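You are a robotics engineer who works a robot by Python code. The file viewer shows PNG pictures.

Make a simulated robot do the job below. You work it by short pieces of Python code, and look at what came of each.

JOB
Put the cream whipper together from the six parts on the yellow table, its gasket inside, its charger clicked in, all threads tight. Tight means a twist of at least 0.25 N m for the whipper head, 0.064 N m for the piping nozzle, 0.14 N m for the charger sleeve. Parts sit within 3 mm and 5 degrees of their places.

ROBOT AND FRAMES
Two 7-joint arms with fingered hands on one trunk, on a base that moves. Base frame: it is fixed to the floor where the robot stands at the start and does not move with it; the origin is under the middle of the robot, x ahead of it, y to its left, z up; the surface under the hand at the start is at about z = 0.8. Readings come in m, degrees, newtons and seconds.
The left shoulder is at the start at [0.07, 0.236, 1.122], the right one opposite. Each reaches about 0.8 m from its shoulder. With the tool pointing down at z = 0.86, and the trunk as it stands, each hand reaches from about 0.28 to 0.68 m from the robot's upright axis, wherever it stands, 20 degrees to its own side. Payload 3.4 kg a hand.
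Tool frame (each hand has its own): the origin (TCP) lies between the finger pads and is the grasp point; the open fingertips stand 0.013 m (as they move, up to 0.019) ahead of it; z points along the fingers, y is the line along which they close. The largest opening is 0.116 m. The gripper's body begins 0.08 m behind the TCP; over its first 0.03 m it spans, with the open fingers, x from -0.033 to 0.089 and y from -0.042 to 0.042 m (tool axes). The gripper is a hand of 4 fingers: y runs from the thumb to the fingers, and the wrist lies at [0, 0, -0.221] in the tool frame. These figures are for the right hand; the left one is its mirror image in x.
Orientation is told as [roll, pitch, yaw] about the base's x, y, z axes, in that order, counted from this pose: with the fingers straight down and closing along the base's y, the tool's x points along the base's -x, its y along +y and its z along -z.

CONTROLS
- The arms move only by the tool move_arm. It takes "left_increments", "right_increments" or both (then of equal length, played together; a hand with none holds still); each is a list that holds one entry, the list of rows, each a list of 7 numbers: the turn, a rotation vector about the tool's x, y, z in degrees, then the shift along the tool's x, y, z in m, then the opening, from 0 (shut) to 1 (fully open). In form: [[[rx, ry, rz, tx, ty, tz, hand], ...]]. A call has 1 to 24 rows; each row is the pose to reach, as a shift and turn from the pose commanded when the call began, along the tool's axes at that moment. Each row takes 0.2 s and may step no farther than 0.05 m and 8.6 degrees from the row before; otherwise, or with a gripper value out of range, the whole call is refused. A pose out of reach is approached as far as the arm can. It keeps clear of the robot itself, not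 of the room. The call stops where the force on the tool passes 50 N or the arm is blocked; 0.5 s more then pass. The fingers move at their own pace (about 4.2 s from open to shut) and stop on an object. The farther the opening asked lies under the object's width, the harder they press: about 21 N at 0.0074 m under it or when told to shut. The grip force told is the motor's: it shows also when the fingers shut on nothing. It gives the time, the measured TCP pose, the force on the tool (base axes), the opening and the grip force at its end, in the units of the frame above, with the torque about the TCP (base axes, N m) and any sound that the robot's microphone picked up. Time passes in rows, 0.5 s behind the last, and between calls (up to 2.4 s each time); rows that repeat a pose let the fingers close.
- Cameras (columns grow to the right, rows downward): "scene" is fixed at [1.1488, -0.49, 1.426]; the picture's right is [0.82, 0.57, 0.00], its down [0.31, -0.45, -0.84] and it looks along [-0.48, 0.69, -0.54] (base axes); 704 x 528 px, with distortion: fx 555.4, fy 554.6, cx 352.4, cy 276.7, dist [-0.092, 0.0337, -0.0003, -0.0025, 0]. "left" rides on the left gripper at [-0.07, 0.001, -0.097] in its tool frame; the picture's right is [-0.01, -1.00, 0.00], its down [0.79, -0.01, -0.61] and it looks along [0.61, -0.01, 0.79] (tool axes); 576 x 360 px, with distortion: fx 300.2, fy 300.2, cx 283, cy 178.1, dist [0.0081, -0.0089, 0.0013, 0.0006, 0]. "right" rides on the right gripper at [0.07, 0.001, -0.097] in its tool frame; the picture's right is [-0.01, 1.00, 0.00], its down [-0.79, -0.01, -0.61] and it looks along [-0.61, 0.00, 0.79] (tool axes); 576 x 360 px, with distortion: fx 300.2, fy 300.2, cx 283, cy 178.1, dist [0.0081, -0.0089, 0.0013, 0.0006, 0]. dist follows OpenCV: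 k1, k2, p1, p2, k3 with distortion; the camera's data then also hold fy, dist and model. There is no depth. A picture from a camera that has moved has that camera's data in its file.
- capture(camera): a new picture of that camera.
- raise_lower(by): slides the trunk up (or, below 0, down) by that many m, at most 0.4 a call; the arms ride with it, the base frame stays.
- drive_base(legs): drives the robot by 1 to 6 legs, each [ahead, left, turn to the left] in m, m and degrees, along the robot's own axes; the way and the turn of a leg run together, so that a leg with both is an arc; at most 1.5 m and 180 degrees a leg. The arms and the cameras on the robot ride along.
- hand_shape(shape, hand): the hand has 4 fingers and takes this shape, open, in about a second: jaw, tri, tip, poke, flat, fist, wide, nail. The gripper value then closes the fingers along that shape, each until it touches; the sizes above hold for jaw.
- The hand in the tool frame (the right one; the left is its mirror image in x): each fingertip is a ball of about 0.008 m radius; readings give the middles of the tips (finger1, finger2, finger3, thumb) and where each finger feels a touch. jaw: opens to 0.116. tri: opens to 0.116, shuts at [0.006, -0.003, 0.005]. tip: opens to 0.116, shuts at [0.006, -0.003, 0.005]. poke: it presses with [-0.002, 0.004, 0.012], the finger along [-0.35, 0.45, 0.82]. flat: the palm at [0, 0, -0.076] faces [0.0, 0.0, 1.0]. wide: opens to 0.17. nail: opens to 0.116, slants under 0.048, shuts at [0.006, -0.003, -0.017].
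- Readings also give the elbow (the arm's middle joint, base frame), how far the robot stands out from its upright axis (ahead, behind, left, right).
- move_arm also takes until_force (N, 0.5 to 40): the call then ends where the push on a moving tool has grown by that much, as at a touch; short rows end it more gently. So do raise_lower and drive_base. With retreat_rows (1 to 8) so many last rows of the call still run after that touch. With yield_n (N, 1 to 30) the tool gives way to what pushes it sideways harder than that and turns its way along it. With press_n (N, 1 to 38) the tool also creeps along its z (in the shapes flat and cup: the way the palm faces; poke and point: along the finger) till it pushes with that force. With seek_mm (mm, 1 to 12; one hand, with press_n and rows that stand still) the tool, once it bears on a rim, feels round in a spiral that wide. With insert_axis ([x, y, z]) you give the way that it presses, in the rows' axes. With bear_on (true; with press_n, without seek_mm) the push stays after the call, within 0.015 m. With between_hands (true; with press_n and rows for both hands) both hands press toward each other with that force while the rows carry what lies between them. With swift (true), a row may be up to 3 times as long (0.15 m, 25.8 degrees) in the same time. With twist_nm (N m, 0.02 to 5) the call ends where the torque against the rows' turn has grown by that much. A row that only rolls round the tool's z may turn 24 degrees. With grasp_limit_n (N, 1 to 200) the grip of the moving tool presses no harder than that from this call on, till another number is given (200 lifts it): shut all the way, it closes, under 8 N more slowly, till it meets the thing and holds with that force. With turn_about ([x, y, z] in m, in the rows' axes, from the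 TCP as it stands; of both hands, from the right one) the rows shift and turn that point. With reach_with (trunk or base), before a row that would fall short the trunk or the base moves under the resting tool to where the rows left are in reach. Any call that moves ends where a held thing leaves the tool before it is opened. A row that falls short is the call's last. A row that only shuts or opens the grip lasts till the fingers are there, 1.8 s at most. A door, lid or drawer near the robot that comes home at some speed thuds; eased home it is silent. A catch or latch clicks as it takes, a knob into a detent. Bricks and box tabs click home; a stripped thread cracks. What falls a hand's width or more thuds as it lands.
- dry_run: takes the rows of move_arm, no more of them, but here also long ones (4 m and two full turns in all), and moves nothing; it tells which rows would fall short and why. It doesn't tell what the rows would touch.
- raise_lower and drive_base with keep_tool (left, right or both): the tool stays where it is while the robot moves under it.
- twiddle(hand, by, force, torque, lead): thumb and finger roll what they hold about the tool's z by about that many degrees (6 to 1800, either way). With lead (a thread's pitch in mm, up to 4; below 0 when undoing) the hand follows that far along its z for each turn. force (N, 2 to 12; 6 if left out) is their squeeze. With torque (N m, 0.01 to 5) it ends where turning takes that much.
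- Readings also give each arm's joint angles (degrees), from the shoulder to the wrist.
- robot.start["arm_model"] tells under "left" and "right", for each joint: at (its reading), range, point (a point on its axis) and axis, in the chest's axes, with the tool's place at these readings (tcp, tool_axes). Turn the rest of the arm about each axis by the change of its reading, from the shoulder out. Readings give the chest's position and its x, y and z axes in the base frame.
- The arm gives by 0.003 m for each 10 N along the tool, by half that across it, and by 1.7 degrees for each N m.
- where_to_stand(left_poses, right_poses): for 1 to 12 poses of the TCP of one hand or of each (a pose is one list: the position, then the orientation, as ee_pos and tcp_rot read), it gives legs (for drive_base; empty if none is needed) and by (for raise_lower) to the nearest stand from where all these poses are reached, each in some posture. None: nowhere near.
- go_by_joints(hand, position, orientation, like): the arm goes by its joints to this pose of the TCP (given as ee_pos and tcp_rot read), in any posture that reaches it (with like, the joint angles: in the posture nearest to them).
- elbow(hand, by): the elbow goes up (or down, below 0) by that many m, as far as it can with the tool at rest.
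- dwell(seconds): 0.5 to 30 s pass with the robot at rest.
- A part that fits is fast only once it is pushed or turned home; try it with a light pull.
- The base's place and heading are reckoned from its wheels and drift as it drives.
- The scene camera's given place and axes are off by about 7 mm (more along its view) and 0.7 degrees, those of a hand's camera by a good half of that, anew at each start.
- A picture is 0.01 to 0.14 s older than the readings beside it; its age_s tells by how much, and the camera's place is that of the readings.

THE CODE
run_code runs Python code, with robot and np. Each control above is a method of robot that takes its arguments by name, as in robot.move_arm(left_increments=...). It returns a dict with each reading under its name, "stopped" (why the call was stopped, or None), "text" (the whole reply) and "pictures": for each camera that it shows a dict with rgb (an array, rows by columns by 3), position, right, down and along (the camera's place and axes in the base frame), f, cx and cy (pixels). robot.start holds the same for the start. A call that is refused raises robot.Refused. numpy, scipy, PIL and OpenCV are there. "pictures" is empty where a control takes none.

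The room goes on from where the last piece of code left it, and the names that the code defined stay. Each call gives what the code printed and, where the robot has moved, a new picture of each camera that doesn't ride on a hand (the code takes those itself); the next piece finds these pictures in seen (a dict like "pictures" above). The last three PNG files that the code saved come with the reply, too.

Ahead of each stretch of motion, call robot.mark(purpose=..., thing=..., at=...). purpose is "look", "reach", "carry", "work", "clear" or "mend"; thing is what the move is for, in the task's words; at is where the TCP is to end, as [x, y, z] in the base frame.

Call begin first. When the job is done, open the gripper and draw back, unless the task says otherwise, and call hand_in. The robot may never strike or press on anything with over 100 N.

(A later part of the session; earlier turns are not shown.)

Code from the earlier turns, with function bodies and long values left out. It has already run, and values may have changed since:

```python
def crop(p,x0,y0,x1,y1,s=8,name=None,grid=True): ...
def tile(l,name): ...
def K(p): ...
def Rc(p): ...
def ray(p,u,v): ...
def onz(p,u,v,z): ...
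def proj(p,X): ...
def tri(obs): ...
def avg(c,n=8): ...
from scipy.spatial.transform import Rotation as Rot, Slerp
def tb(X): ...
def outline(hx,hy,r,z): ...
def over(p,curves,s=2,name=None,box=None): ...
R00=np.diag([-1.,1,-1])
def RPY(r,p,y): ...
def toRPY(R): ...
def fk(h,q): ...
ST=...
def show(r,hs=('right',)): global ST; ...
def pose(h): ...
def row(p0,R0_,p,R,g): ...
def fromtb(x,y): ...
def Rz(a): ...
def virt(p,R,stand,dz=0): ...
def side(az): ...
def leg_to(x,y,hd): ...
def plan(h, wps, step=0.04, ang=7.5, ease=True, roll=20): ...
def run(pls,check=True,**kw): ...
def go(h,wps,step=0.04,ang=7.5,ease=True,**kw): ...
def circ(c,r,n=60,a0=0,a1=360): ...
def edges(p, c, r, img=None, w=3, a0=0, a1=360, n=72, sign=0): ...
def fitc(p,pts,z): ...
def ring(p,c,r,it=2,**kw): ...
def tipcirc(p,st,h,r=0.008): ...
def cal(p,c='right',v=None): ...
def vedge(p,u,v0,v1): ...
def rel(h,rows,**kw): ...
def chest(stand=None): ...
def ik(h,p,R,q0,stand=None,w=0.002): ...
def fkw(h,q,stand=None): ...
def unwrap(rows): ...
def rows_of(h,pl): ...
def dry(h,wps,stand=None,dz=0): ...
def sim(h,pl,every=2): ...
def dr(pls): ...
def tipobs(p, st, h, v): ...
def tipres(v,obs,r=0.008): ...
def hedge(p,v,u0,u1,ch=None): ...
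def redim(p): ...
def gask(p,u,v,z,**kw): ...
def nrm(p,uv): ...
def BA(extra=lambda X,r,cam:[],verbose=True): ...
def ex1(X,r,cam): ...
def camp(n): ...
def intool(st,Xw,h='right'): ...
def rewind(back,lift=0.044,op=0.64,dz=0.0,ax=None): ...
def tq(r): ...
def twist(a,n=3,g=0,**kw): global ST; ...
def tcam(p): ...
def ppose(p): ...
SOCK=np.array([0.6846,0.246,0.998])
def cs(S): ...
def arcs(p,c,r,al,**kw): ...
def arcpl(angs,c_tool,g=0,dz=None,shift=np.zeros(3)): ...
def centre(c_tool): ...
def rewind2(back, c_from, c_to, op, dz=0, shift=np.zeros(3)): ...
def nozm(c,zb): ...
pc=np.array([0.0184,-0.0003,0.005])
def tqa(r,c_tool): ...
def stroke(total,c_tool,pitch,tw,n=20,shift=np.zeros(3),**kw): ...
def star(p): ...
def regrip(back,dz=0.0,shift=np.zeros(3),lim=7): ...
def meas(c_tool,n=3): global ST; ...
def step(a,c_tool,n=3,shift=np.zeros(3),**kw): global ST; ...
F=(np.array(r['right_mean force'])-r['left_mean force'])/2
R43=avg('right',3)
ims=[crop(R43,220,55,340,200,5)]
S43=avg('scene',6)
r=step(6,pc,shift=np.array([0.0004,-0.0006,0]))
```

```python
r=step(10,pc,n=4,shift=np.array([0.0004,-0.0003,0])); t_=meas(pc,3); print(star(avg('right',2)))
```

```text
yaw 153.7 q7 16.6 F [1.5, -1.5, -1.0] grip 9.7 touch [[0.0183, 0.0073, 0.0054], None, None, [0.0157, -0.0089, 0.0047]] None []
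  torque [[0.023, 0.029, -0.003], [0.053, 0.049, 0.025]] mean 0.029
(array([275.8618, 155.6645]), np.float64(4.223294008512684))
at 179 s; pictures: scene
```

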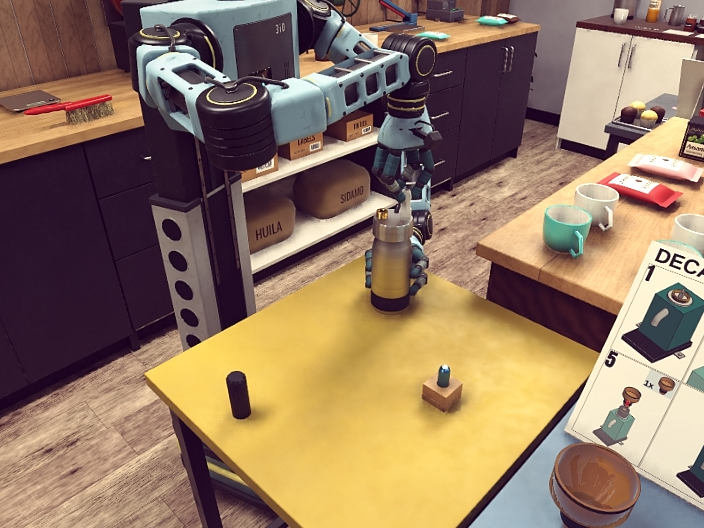

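```python
p_,R_=pose('right'); cn=np.array([0.017,-0.0008,0.005]); c=centre(cn)+[0.0008,-0.0008,0]; y0=toRPY(R_)[2]
pl=[(p_,R_,0.19)]+[(c-RPY(0,0,y0+a)@pc,RPY(0,0,y0+a),0.19) for a in (6.5,13)]
r=run({'right':pl}); s=star(avg('right',2)); d=s[0]-[276.6,150.5]; dx,dy=-d[1]*0.00036,d[0]*0.00034; print(s,dx,dy)
r=rel('right',[[0,0,0,dx,dy,0,0.19]]+[[0,0,0,dx,dy,0,0.0]]*2,grasp_limit_n=26); print(star(avg('right',2)))
F=(np.array(r['right_mean force'])-r['left_mean force'])/2
r=step(6,pc,shift=np.r_[F[:2]*0.0004,0]); t_=meas(pc,3); R44=avg('right',2); print(star(R44)); crop(R44,220,55,340,200,5,'a.png')
```

```text
t 181.0 stopped: None {'left_touch': [[-0.0193, 0.0384, 0.0037], [0.0187, 0.0385, 0.0035], [0.0182, -0.0362, 0.0023], [-0.0189, -0.0362, 0.0017]], "right joints allow a turn about the tool's z of": [170.0, -170.0]}
  right ee_pos=[0.7049, 0.2691, 1.0354] tcp_rot=[0.1, 0.0, 166.7] contact_force=[-0.1, 0.1, 1.1] ft_torque=[0.0, -0.02, -0.03] finger_gap=0.0234 grip_force=0.0 joint angles=[81.2, 36.0, -77.9, 108.0, -94.8, 98.8, 3.7] elbow=[0.622, -0.0195, 1.2125]
(array([281.4317, 148.5841]), np.float64(16.44800876523152)) 0.0006897142857142866 0.001642793650793633
t 183.4 stopped: None {'left_mean force': [-0.02, 0.08, -0.18], 'left_touch': [[-0.0187, 0.0382, 0.0035], [0.0185, 0.0384, 0.0036], [0.0188, -0.0363, 0.0011], [-0.0194, -0.0358, 0.0011]], 'right_mean force': [0.15, -0.19, 0.74], 'right_touch': [[0.0186, 0.0073, 0.005], None, None, [0.0193, -0.0093, 0.0036]], "right joints allow a turn about the tool's z of": [170.0, -170.0]}
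  right ee_pos=[0.7059, 0.267, 1.0355] tcp_rot=[0.1, 0.0, 166.6] contact_force=[0.0, 0.0, 0.2] ft_torque=[0.02, -0.02, -0.03] finger_gap=0.0092 grip_force=21.5 joint angles=[81.2, 36.4, -77.8, 108.1, -94.8, 98.8, 3.5] elbow=[0.6226, -0.0218, 1.2138]
(array([274.7508, 151.7994]), np.float64(16.169585087652894))
yaw 160.9 q7 9.5 F [-0.4, -1.4, -0.2] grip 20.9 touch [[0.0177, 0.0079, 0.0056], None, None, [0.018, -0.0091, 0.0036]] None []
  torque [[0.127, 0.071, 0.127], [0.045, 0.1, 0.086]] mean 0.093
(array([275.178 , 152.1294]), np.float64(11.5042560897053))
at 185 s; pictures: scene, a.png
```

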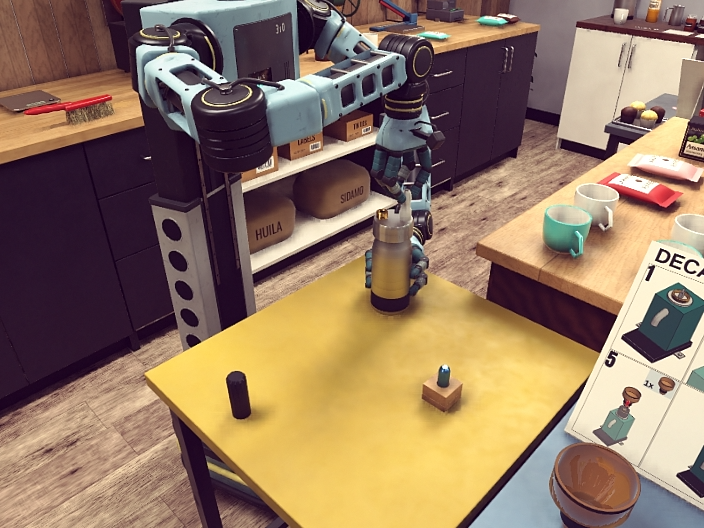

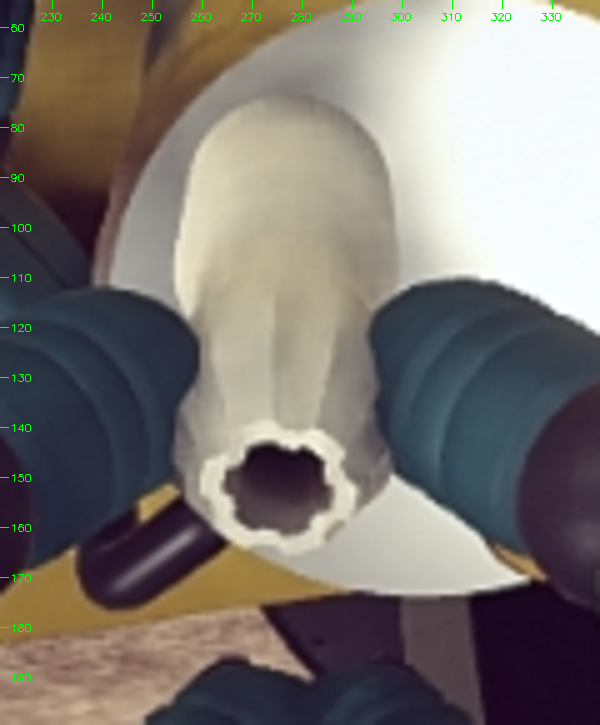

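```python
r=step(5,pc,shift=np.array([0,-0.0005,0])); t_=meas(pc,2); R44=avg('right',2); print(star(R44))
```

```text
yaw 156.2 q7 14.1 F [0.1, -0.7, 2.0] grip 21.5 touch [[0.0179, 0.0076, 0.0046], None, None, [0.0173, -0.009, 0.0034]] None []
  torque [[0.101, 0.118], [0.086, 0.085]] mean 0.098
(array([275.4936, 153.1442]), np.float64(7.984237115879963))
at 187 s; pictures: scene
```

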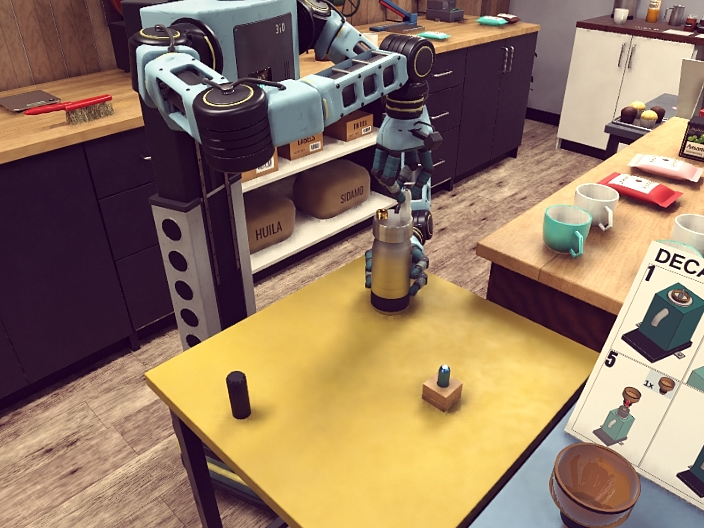

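```python
print(tri([(camp('R3'),20,87),(camp('L14'),171.3,27.8),(camp('R9'),32.5,129),(camp('R13'),296.5,248),(camp('S'),444.7,366)]))
CH=np.array([0.8998,0.0892]); Rch=RPY(0,0,185)
p_,R_=pose('right')
robot.mark(purpose='clear',thing='piping nozzle',at=[float(p_[0]),float(p_[1]),1.085])
r=run({'right':[(p_,R_,0.27),(p_+[0,0,0.02],R_,0.28),(p_+[0.003,-0.004,0.048],Rz(4)@R_,0.28)]})
R45=avg('right',4); ST45=ST; S45=avg('scene',6)
tgt=np.r_[CH,0.895]-Rch@pc
robot.mark(purpose='reach',thing='charger',at=[float(tgt[0]),float(tgt[1]),0.861])
r=go('right',[([0.79,0.175,1.06],RPY(0,0,172),0.28),(tgt+[-0.012,0.012,0.06],RPY(0,0,183),0.28),(tgt,Rch,0.28)])
R46=avg('right',4); ST46=ST; S46=avg('scene',6)
over(cal(R45),[circ(SOCK,0.0053)],2,'a.png'); over(cal(R46),[circ([*CH,0.831],0.009),circ([*CH,0.862],0.009)],5,'b.png',(190,20,370,200)); over(cs(S46),[],12,'c.png',(365,175,435,245))
```

```text
(array([0.8998, 0.0891, 0.8655]), [array([0.2, 0.8]), array([1.1, 0.1]), array([ 0.8, -0. ]), array([0.5, 0.8]), array([-0.2,  0.6])])
t 188.8 stopped: None {'left_touch': [[-0.0185, 0.0384, 0.0041], [0.0195, 0.0383, 0.0041], [0.0193, -0.0361, 0.0015], [-0.0194, -0.0364, 0.0008]], "right joints allow a turn about the tool's z of": [160.0, -180.0]}
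  right ee_pos=[0.709, 0.265, 1.0823] tcp_rot=[-0.1, 0.0, 159.7] contact_force=[-0.6, -1.0, 0.8] ft_torque=[0.0, 0.0, 0.01] finger_gap=0.032 grip_force=0.0 joint angles=[85.3, 35.7, -73.9, 106.3, -90.1, 103.7, 9.8] elbow=[0.6227, -0.0189, 1.2304]
t 191.4 stopped: None {'left_touch': [[-0.0188, 0.0383, 0.004], [0.0187, 0.0386, 0.0046], [0.0194, -0.0358, 0.002], [-0.0194, -0.035, 0.0006]], "right joints allow a turn about the tool's z of": [240.0, -100.0]}
  right ee_pos=[0.8806, 0.0895, 0.9] tcp_rot=[0.3, -0.2, -175.1] contact_force=[-0.1, 0.4, -0.5] ft_torque=[-0.01, 0.0, -0.01] finger_gap=0.0322 grip_force=0.0 joint angles=[72.1, 40.2, -81.6, 62.3, -100.9, 80.9, -63.3] elbow=[0.6071, -0.0403, 1.1796]
at 191 s; pictures: scene, a.png, b.png, c.png
```

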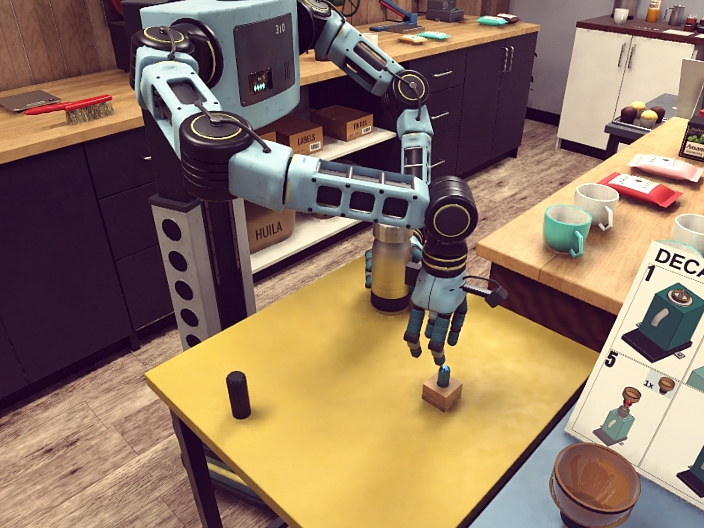

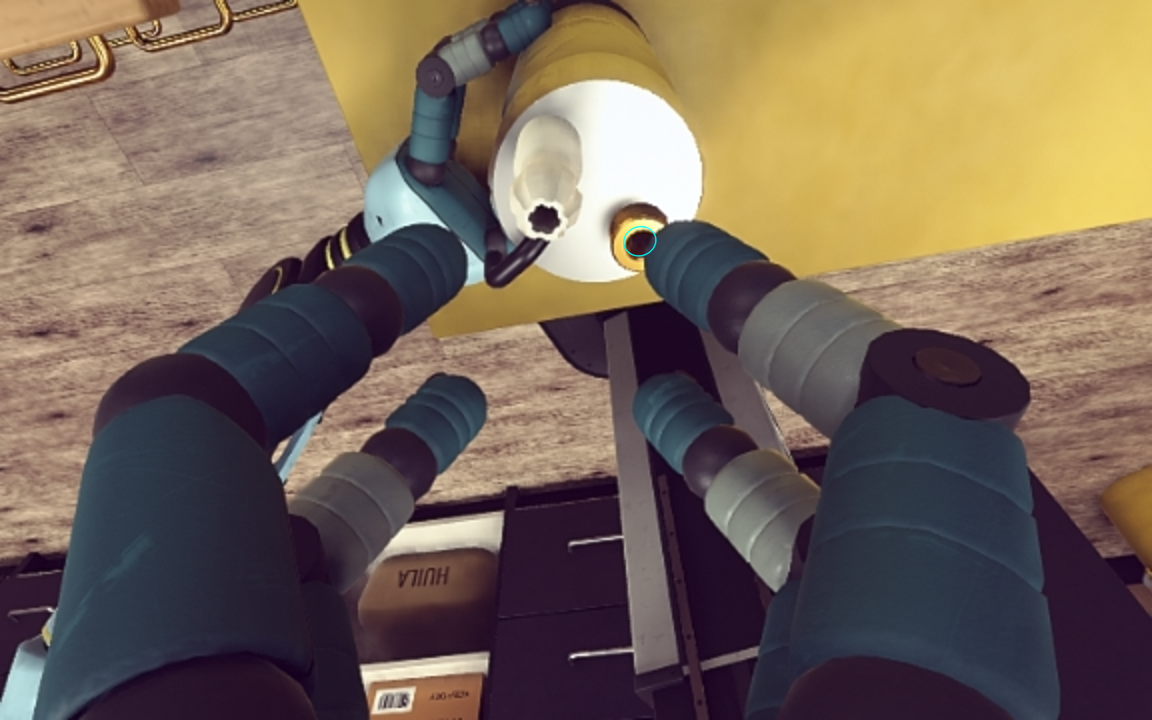

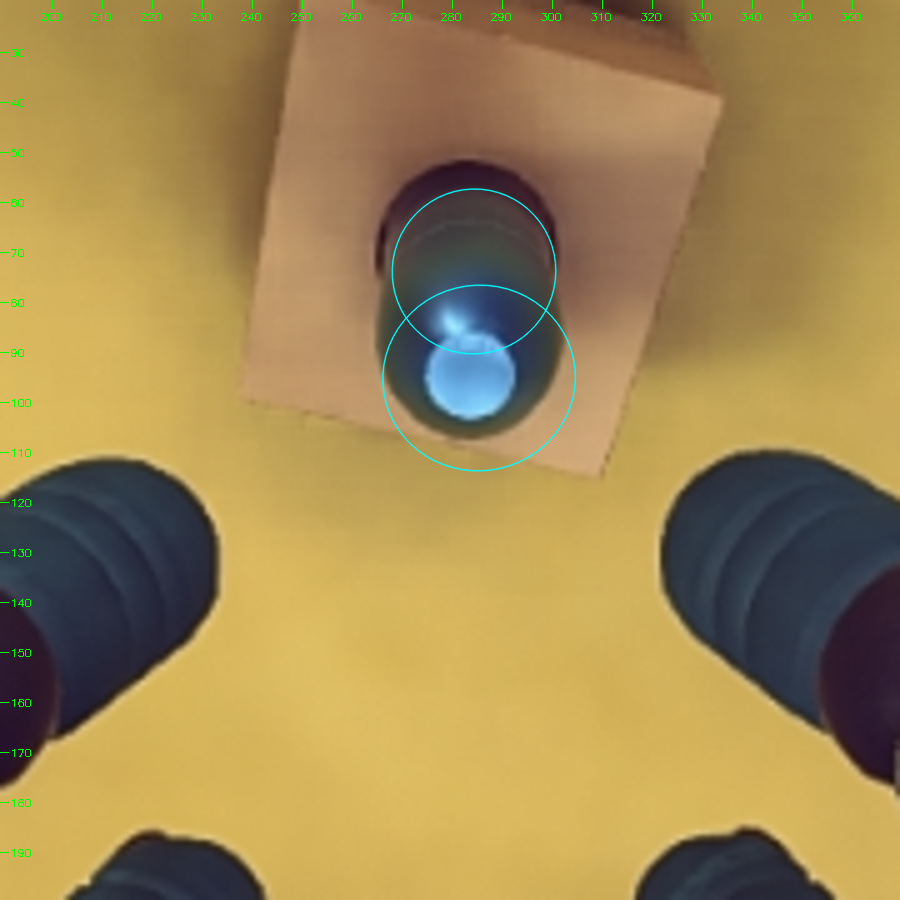

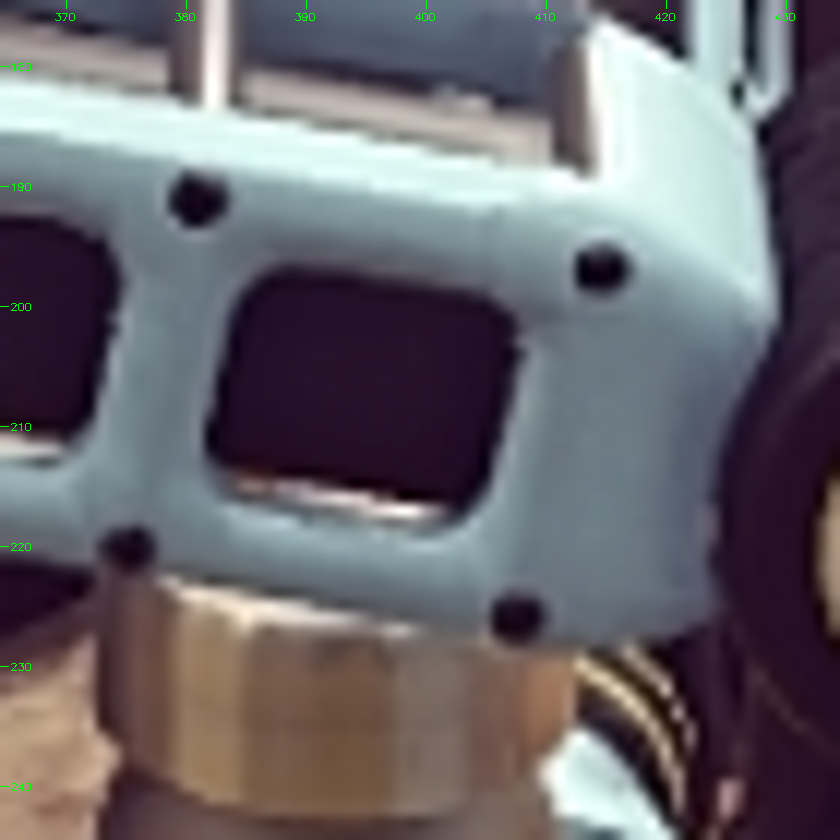

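```python
p=cal(R46); pt,Rt=ppose(R46); c=onz(p,283.6,94.7,0.8655); print(pt,c,onz(p,283.2,70.3,0.8311))
p_,R_=pose('right'); tgt=np.r_[c[:2],0.852]-Rch@pc+np.r_[(p_-pt)[:2],0]; print(tgt)
r=go('right',[(tgt+[0,0,0.022],Rch,0.25),(tgt,Rch,0.22)],step=0.016)
R47=avg('right',4); ST47=ST; S47=avg('scene',6); q=tcam(R47); zt=ppose(R47)[0][2]; print(ppose(R47)[0],toRPY(ppose(R47)[1]))
c=R00@pc
over(q,[circ([c[0],c[1],0.8311-zt],0.0088),circ([c[0],c[1],0.8655-zt],0.004),circ([c[0],c[1],0.857-zt],0.0088)],6,'a.png',(210,50,350,190)); over(cs(S45),[],12,'c.png',(365,175,435,245))
```

```text
[0.8805 0.0906 0.9003] [0.9016 0.0902 0.8655] [0.9019 0.0899 0.8311]
[0.8834 0.0871 0.857 ]
t 192.6 stopped: None {'left_touch': [[-0.0189, 0.0384, 0.0044], [0.0184, 0.0378, 0.004], [0.0193, -0.0355, 0.0022], [-0.0183, -0.0363, 0.0014]], "right joints allow a turn about the tool's z of": [240.0, -100.0]}
  right ee_pos=[0.8834, 0.0857, 0.8572] tcp_rot=[-0.1, 0.0, -174.8] contact_force=[0.1, -0.2, 0.5] ft_torque=[-0.04, 0.03, -0.02] finger_gap=0.0247 grip_force=0.1 joint angles=[68.5, 37.0, -82.2, 55.6, -101.3, 75.8, -66.9] elbow=[0.6072, -0.0288, 1.1631]
[0.8822 0.0871 0.8588] [  -0.1223    0.0572 -174.7892]
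at 193 s; pictures: scene, a.png, c.png
```

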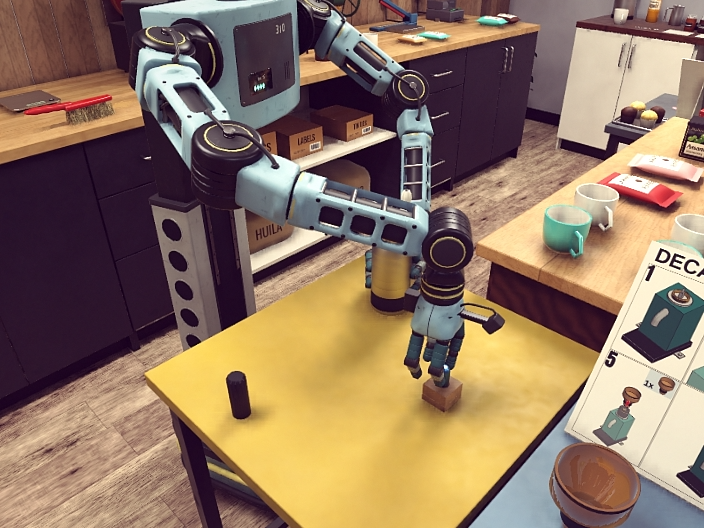

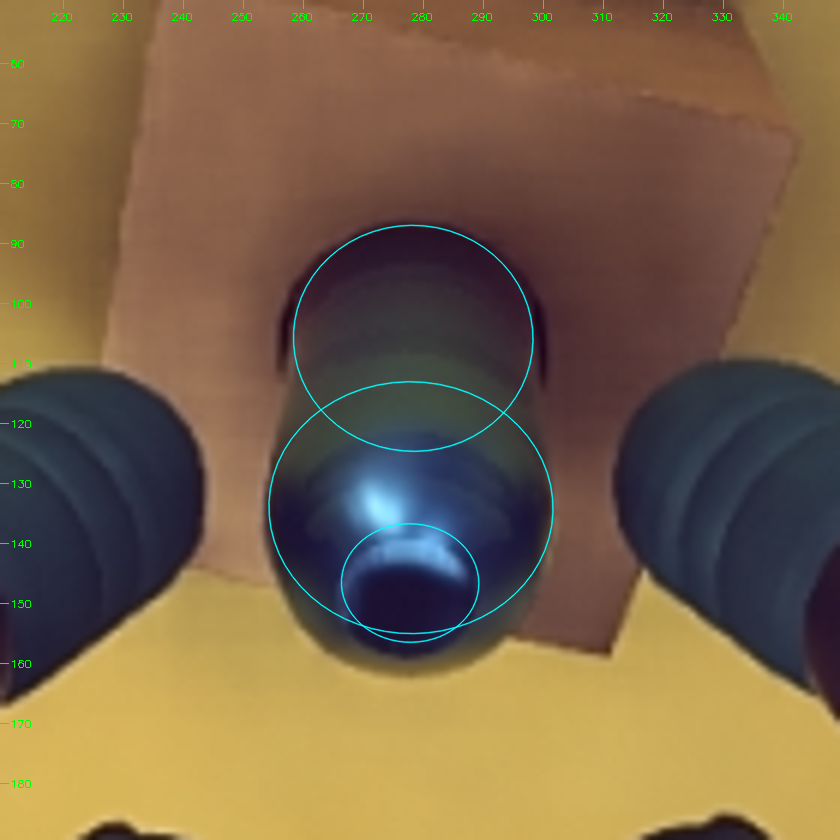

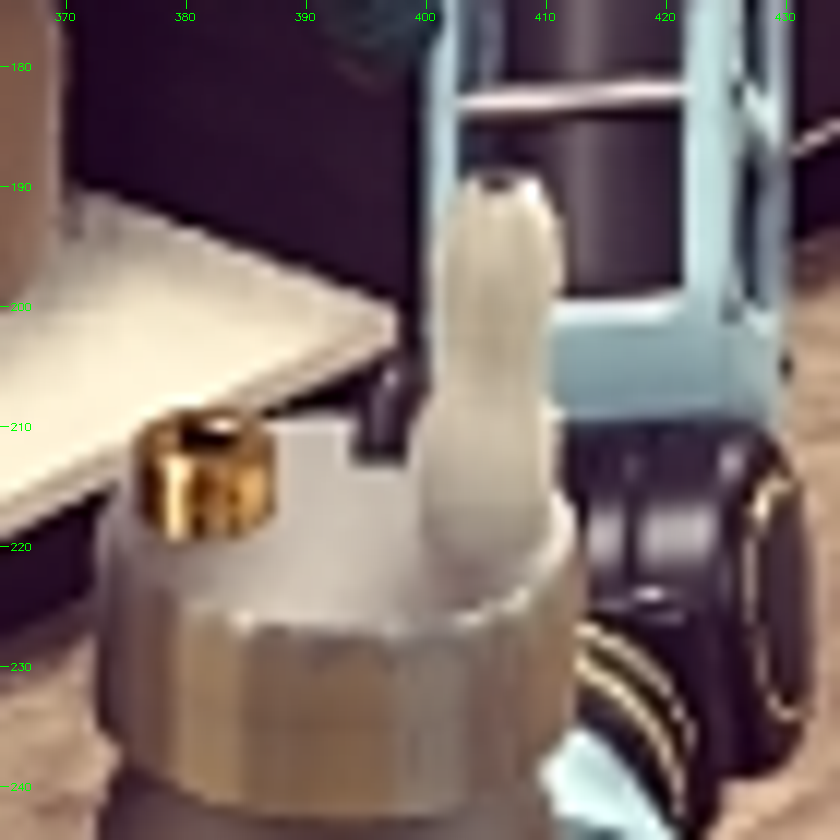

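```python
r=rel('right',[[0,0,0,-0.0006,0,0,0.0]]*2,grasp_limit_n=18)
R48=avg('right',3); ST48=ST
assert r['right_grip_force']>10
robot.mark(purpose='carry',thing='charger',at=[0.667,0.244,1.04])
p_,R_=pose('right')
r=run({'right':[(p_+[0,0,d],R_,0) for d in (0.005,0.014,0.026,0.04,0.055)]})
R49=avg('right',4); ST49=ST; S49=avg('scene',6); L49=avg('left',4)
tile([crop(R48,220,55,340,180,4),crop(R49,220,55,340,180,4)],'a.png'); tile([crop(S49,410,320,480,420,7),crop(L49,95,0,175,110,6)],'b.png')
```

```text
t 194.3 stopped: None {'left_touch': [[-0.0187, 0.0379, 0.0034], [0.0192, 0.0383, 0.0037], [0.0195, -0.036, 0.002], [-0.0191, -0.0357, 0.0009]], 'right_touch': [[0.019, 0.0093, 0.0046], None, None, [0.0182, -0.0072, 0.0037]], "right joints allow a turn about the tool's z of": [240.0, -100.0]}
  right ee_pos=[0.8835, 0.0853, 0.857] tcp_rot=[-0.1, 0.1, -174.8] contact_force=[0.1, -0.3, 0.2] ft_torque=[0.05, 0.0, 0.0] finger_gap=0.0083 grip_force=17.5 joint angles=[68.5, 37.0, -82.2, 55.7, -101.3, 75.8, -66.9] elbow=[0.6108, -0.0278, 1.1588]
t 195.8 stopped: None {'left_touch': [[-0.0185, 0.0383, 0.0039], [0.0193, 0.0377, 0.0037], [0.0188, -0.0368, 0.0022], [-0.0192, -0.0356, 0.0013]], 'right_touch': [[0.0186, 0.0103, 0.0043], None, None, [0.0177, -0.0069, 0.0033]], "right joints allow a turn about the tool's z of": [240.0, -100.0]}
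  right ee_pos=[0.8823, 0.0851, 0.9134] tcp_rot=[0.0, 0.1, -174.8] contact_force=[0.0, 0.2, -1.0] ft_torque=[-0.02, 0.03, -0.01] finger_gap=0.0083 grip_force=18.1 joint angles=[73.1, 41.3, -80.9, 63.0, -100.5, 82.0, -64.2] elbow=[0.6088, -0.0459, 1.1851]
at 196 s; pictures: scene, a.png, b.png
```

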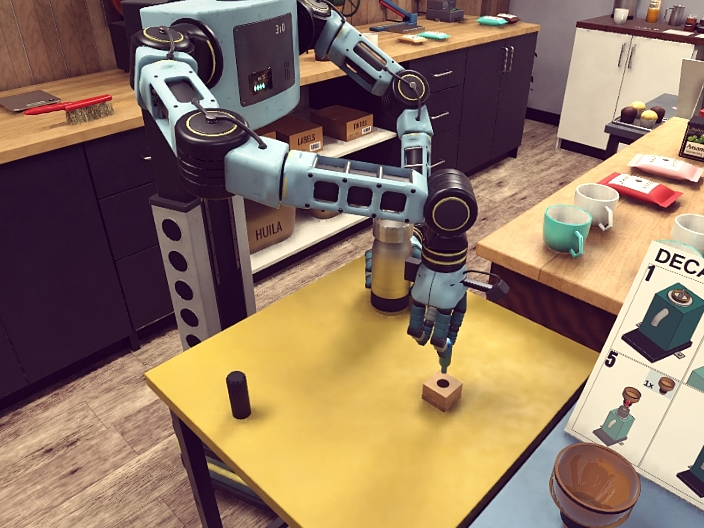

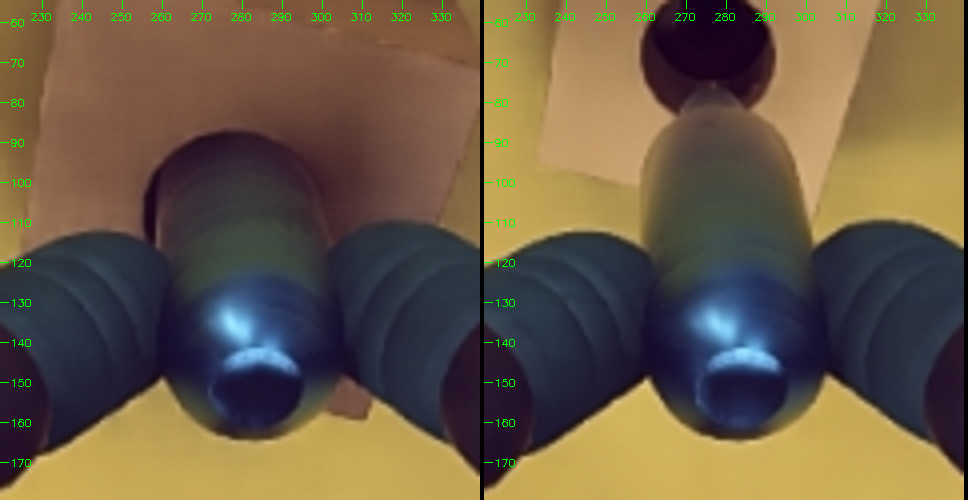

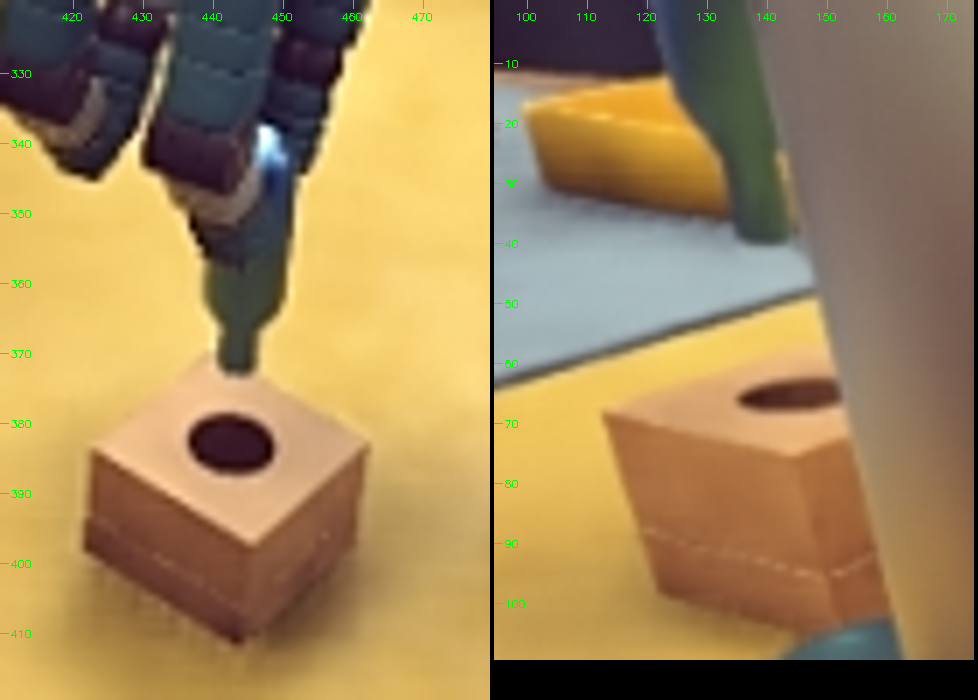

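```python
pt,Rt=ppose(R49); pm=(pt+np.array(ST49['right_ee_pos']))/2; print(pt,pm)
tipw,res=tri([(cs(S49),443.7,371.0),(cal(L49,'left'),139.3,38.7)]); print(tipw,res,Rt.T@(tipw-pm))
q=tcam(R49); top=R00@onz(q,283.7,151.6,0.0083); print('top',top)
for zz in (0.050,0.053,0.056): print(zz,R00@onz(q,277.3,74.5,-zz)-[0.0043,0,0])
crop(R49,255,55,305,105,16,'a.png')
```

```text
[0.8806 0.0842 0.9134] [0.8815 0.0846 0.9134]
[0.9001 0.0883 0.8574] [array([ 0.2, -0.1]), array([0.4, 0.1])] [ 0.0187 -0.0019  0.056 ]
top [ 0.0174  0.0017 -0.0083]
0.05 [ 0.021  -0.0008  0.05  ]
0.053 [ 0.02   -0.0008  0.053 ]
0.056 [ 0.0191 -0.0009  0.056 ]
at 196 s; pictures: a.png
```

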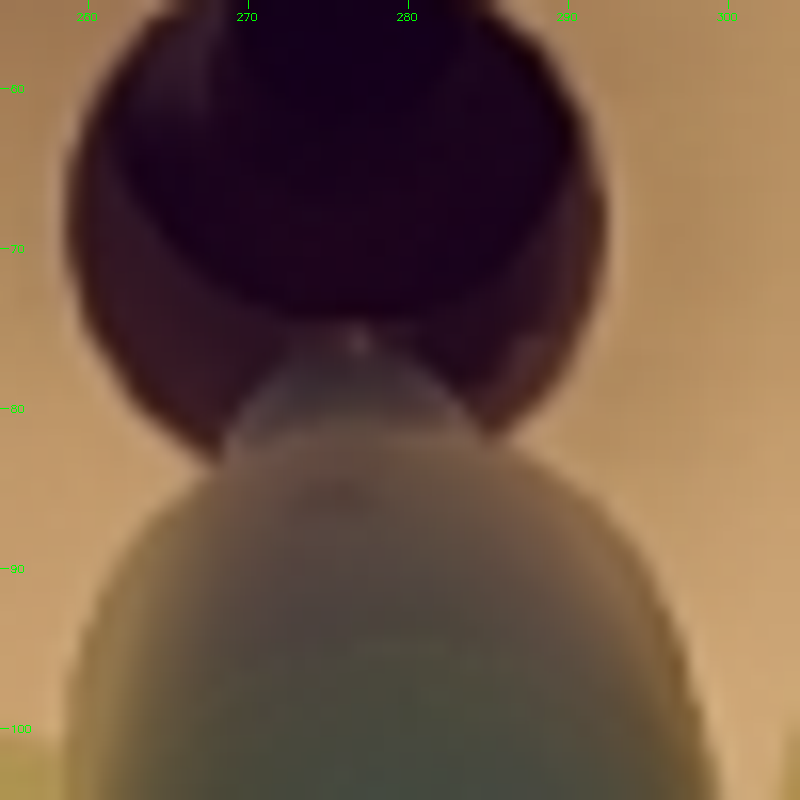

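```python
ct=np.array([0.0189,-0.0012,0.056]); ca=ct-np.array([0.0176,0.0016,-0.0083]); ca/=np.linalg.norm(ca)
def upright(yaw,a):
    R=RPY(0,0,yaw); v=R@a; w=np.cross(v,[0,0,-1.]); return Rot.from_rotvec(w).as_matrix()@R
Ri=upright(188,ca); print(toRPY(Ri),Ri@ca)
tgt=SOCK+[0,0,0.026]-Ri@ct; print(tgt)
r=go('right',[([0.84,0.11,1.01],upright(186,(ca+[0,0,2])/3),0),([0.72,0.185,1.09],Ri,0),(tgt+[0.004,-0.012,0.008],Ri,0),(tgt,Ri,0)],step=0.03)
R50=avg('right',4); ST50=ST; S50=avg('scene',6); pt,Rt=ppose(R50); print(pt,pt+Rt@ct)
tile([over(cal(R50),[circ(SOCK,0.0053),circ(pt+Rt@ct,0.0043)],6,None,(225,10,335,175)),over(cs(S50),[[SOCK],[pt+Rt@ct]],14,None,(360,160,410,230))],'a.png')
```

```text
[   2.4925   -1.1567 -172.0252] [ 0.  0. -1.]
[0.6668 0.2448 1.0804]
t 199.0 stopped: None {'left_touch': [[-0.0189, 0.0378, 0.0041], [0.0191, 0.0381, 0.0041], [0.0189, -0.0358, 0.0025], [-0.0185, -0.0359, 0.0009]], 'right_touch': [[0.0181, 0.0101, 0.0048], None, None, [0.0182, -0.0067, 0.0041]], "right joints allow a turn about the tool's z of": [180.0, -160.0]}
  right ee_pos=[0.6663, 0.2456, 1.0824] tcp_rot=[2.5, -1.0, -171.9] contact_force=[0.2, -0.3, 0.1] ft_torque=[0.05, 0.0, 0.0] finger_gap=0.0083 grip_force=18.3 joint angles=[90.0, 40.2, -79.0, 116.4, -84.7, 102.5, -11.8] elbow=[0.6166, -0.0401, 1.2488]
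[0.666  0.2462 1.0826] [0.6839 0.2474 1.0262]
at 199 s; pictures: scene, a.png
```

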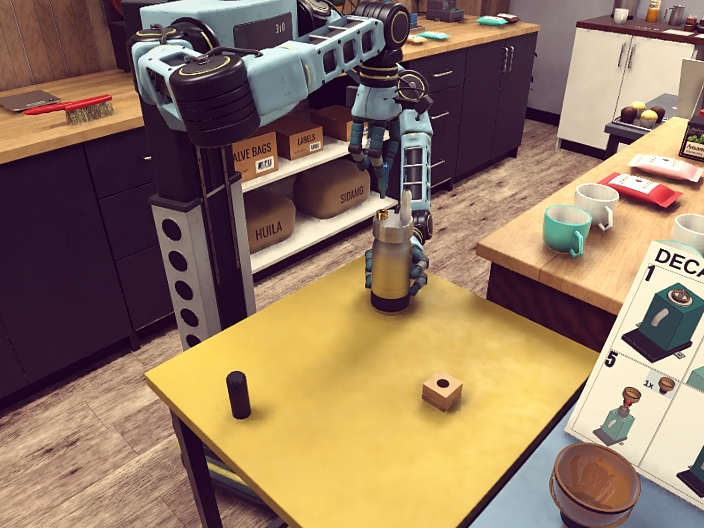

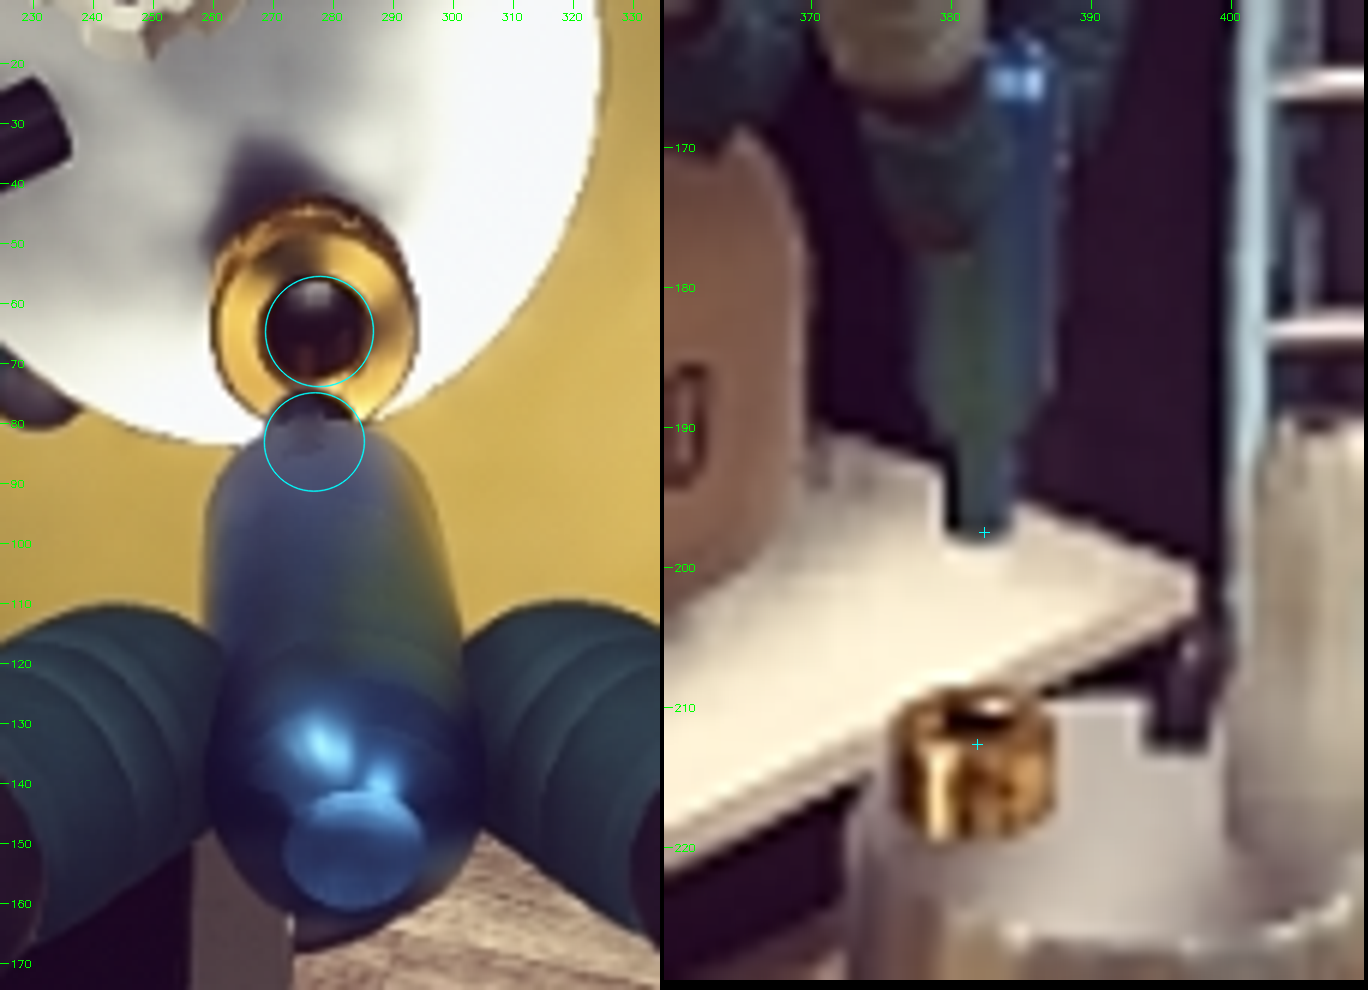

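```python
p_,R_=pose('right'); d=np.array([0.0009,-0.0008,0])
pl=[(p_+d+[0,0,-dz],R_,0) for dz in np.r_[0.005,0.010,0.015,0.019,0.022,np.arange(0.024,0.043,0.0012)]]
r=run({'right':pl},until_force=3.0)
R51=avg('right',4); ST51=ST; S51=avg('scene',6); pt,Rt=ppose(R51); print(pt,pt+Rt@ct)
tile([over(cal(R51),[],6,None,(225,10,335,175)),over(cs(S51),[],14,None,(360,160,410,230))],'a.png')
```

```text
t 202.2 stopped: stopped in row 13 (right hand): the force on the tool changed by as much as was asked; the commanded pose now lies on the row's line, as far along as the tool got {'left_touch': [[-0.0189, 0.0374, 0.0034], [0.0195, 0.0375, 0.0036], [0.0188, -0.0362, 0.0025], [-0.0192, -0.0365, 0.0009]], 'right_touch': [[0.0183, 0.0101, 0.004], None, None, [0.0182, -0.008, 0.0042]], "right joints allow a turn about the tool's z of": [180.0, -150.0], 'stopped in row 13 (right hand)': "the force on the tool changed by as much as was asked; the commanded pose now lies on the row's line, as far along as the tool got"}
  right ee_pos=[0.6693, 0.2454, 1.0512] tcp_rot=[2.5, -1.1, -171.9] contact_force=[-0.1, 0.3, -1.5] ft_torque=[0.01, 0.03, 0.01] finger_gap=0.0076 grip_force=17.9 joint angles=[86.8, 41.1, -81.3, 117.0, -88.7, 99.6, -12.6] elbow=[0.6149, -0.0419, 1.2338]
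[0.6675 0.2454 1.0513] [0.6852 0.2467 0.9949]
at 202 s; pictures: scene, a.png
```

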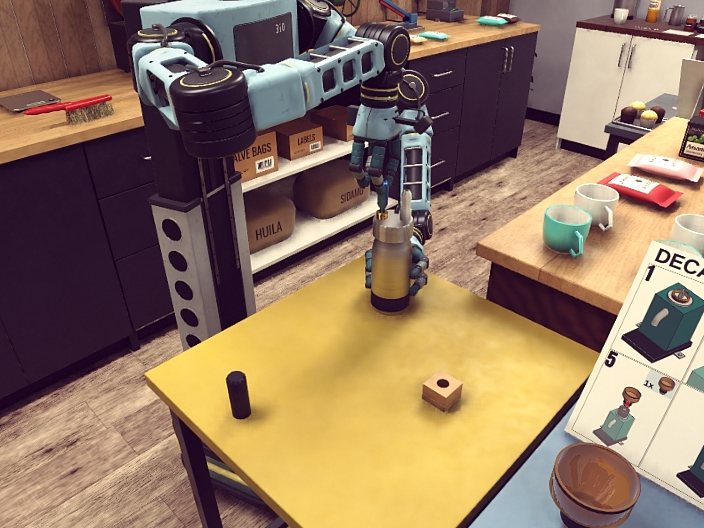

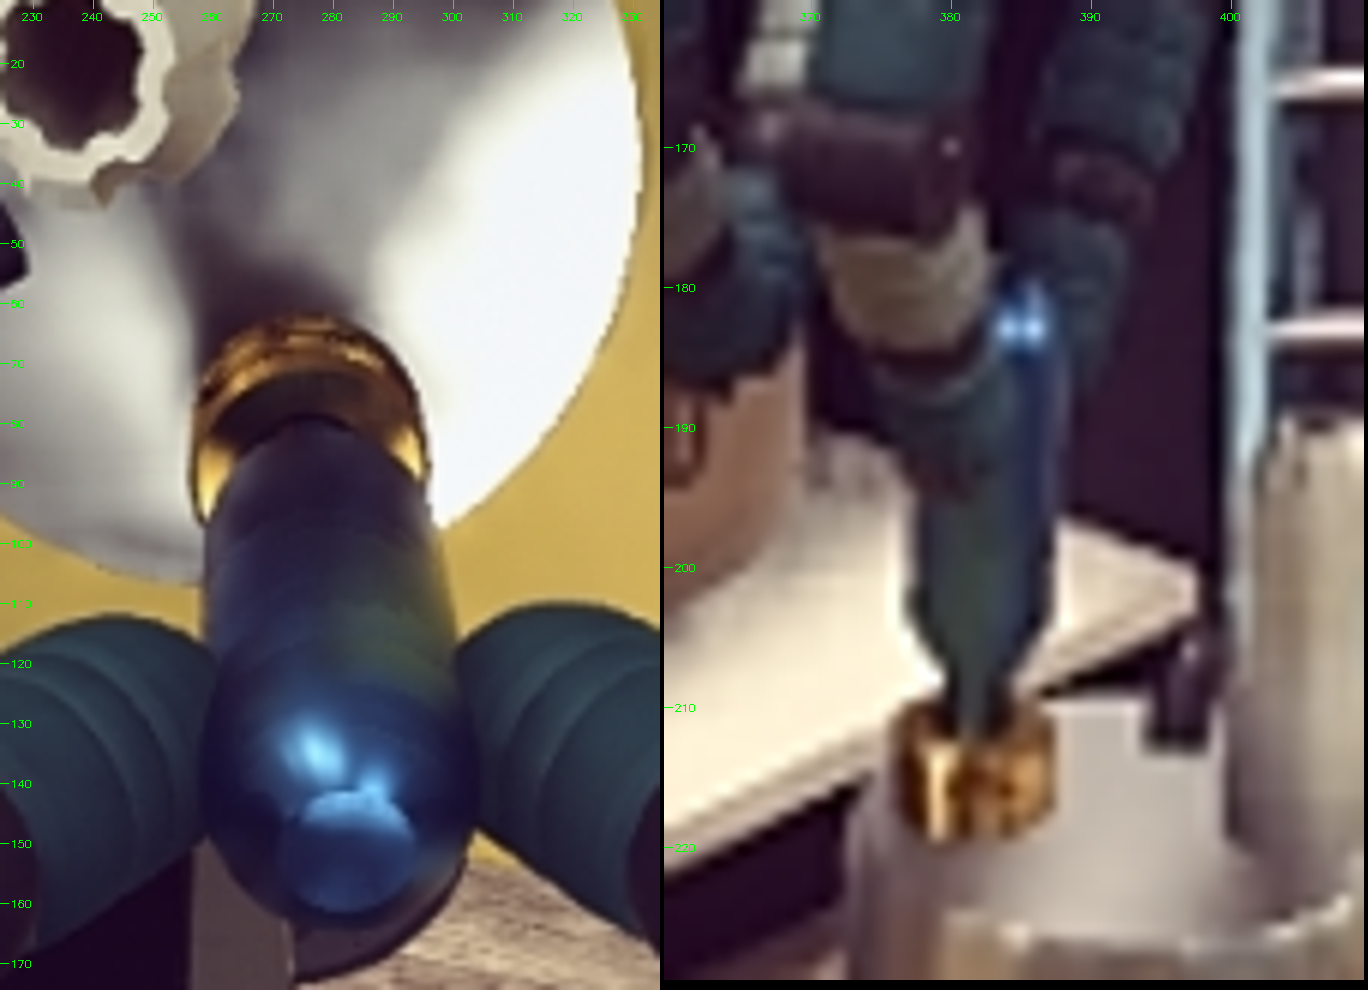

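```python
robot.mark(purpose='work',thing='charger',at=[0.668,0.245,1.045])
p_,R_=pose('right')
pl=[(p_+[0,0,-dz],R_,0) for dz in np.arange(0.001,0.0145,0.0008)]
r=run({'right':pl},until_force=17.0,grasp_limit_n=24); print(r['text'][-400:])
R52=avg('right',4); ST52=ST; S52=avg('scene',6); pt,Rt=ppose(R52); print(pt,pt+Rt@ct)
tile([over(cal(R52),[],6,None,(225,10,335,175)),over(cs(S52),[],14,None,(360,160,410,230))],'a.png')
```

```text
t 206.4 stopped: stopped in row 17 (right hand): the force on the tool changed by as much as was asked; the commanded pose now lies on the row's line, as far along as the tool got {'left_touch': [[-0.0184, 0.0381, 0.0046], [0.0178, 0.0378, 0.0041], [0.0196, -0.0356, 0.0024], [-0.019, -0.0359, 0.0017]], 'right_touch': [[0.0179, 0.0097, 0.004], None, None, [0.0187, -0.008, 0.0036]], "right joints allow a turn about the tool's z of": [180.0, -160.0], 'heard': 'snap', 'stopped in row 17 (right hand)': "the force on the tool changed by as much as was asked; the commanded pose now lies on the row's line, as far along as the tool got"}
  right ee_pos=[0.669, 0.2456, 1.043] tcp_rot=[2.3, -0.4, -172.0] contact_force=[-0.5, -0.3, 2.9] ft_torque=[-0.02, -0.01, 0.02] finger_gap=0.0084 grip_force=20.9 joint angles=[86.1, 41.2, -81.8, 117.6, -90.3, 98.7, -12.3] elbow=[0.6164, -0.0412, 1.2339]
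.751, 0.189]
robot x, y, heading: [0.2601, 0.2988, 9.4]
stands out: [0.492, 0.263, 0.354, 0.459]
chest position: [0.2624, 0.2972, 1.2448]
chest axes: [[0.986, 0.1669, -0.0026], [-0.1669, 0.986, 0.0004], [0.0026, 0.0001, 1.0]]
heard: snap
stopped in row 17 (right hand): the force on the tool changed by as much as was asked; the commanded pose now lies on the row's line, as far along as the tool got
[0.6684 0.245  1.0447] [0.687  0.2466 0.9886]
at 206 s; pictures: scene, a.png
```

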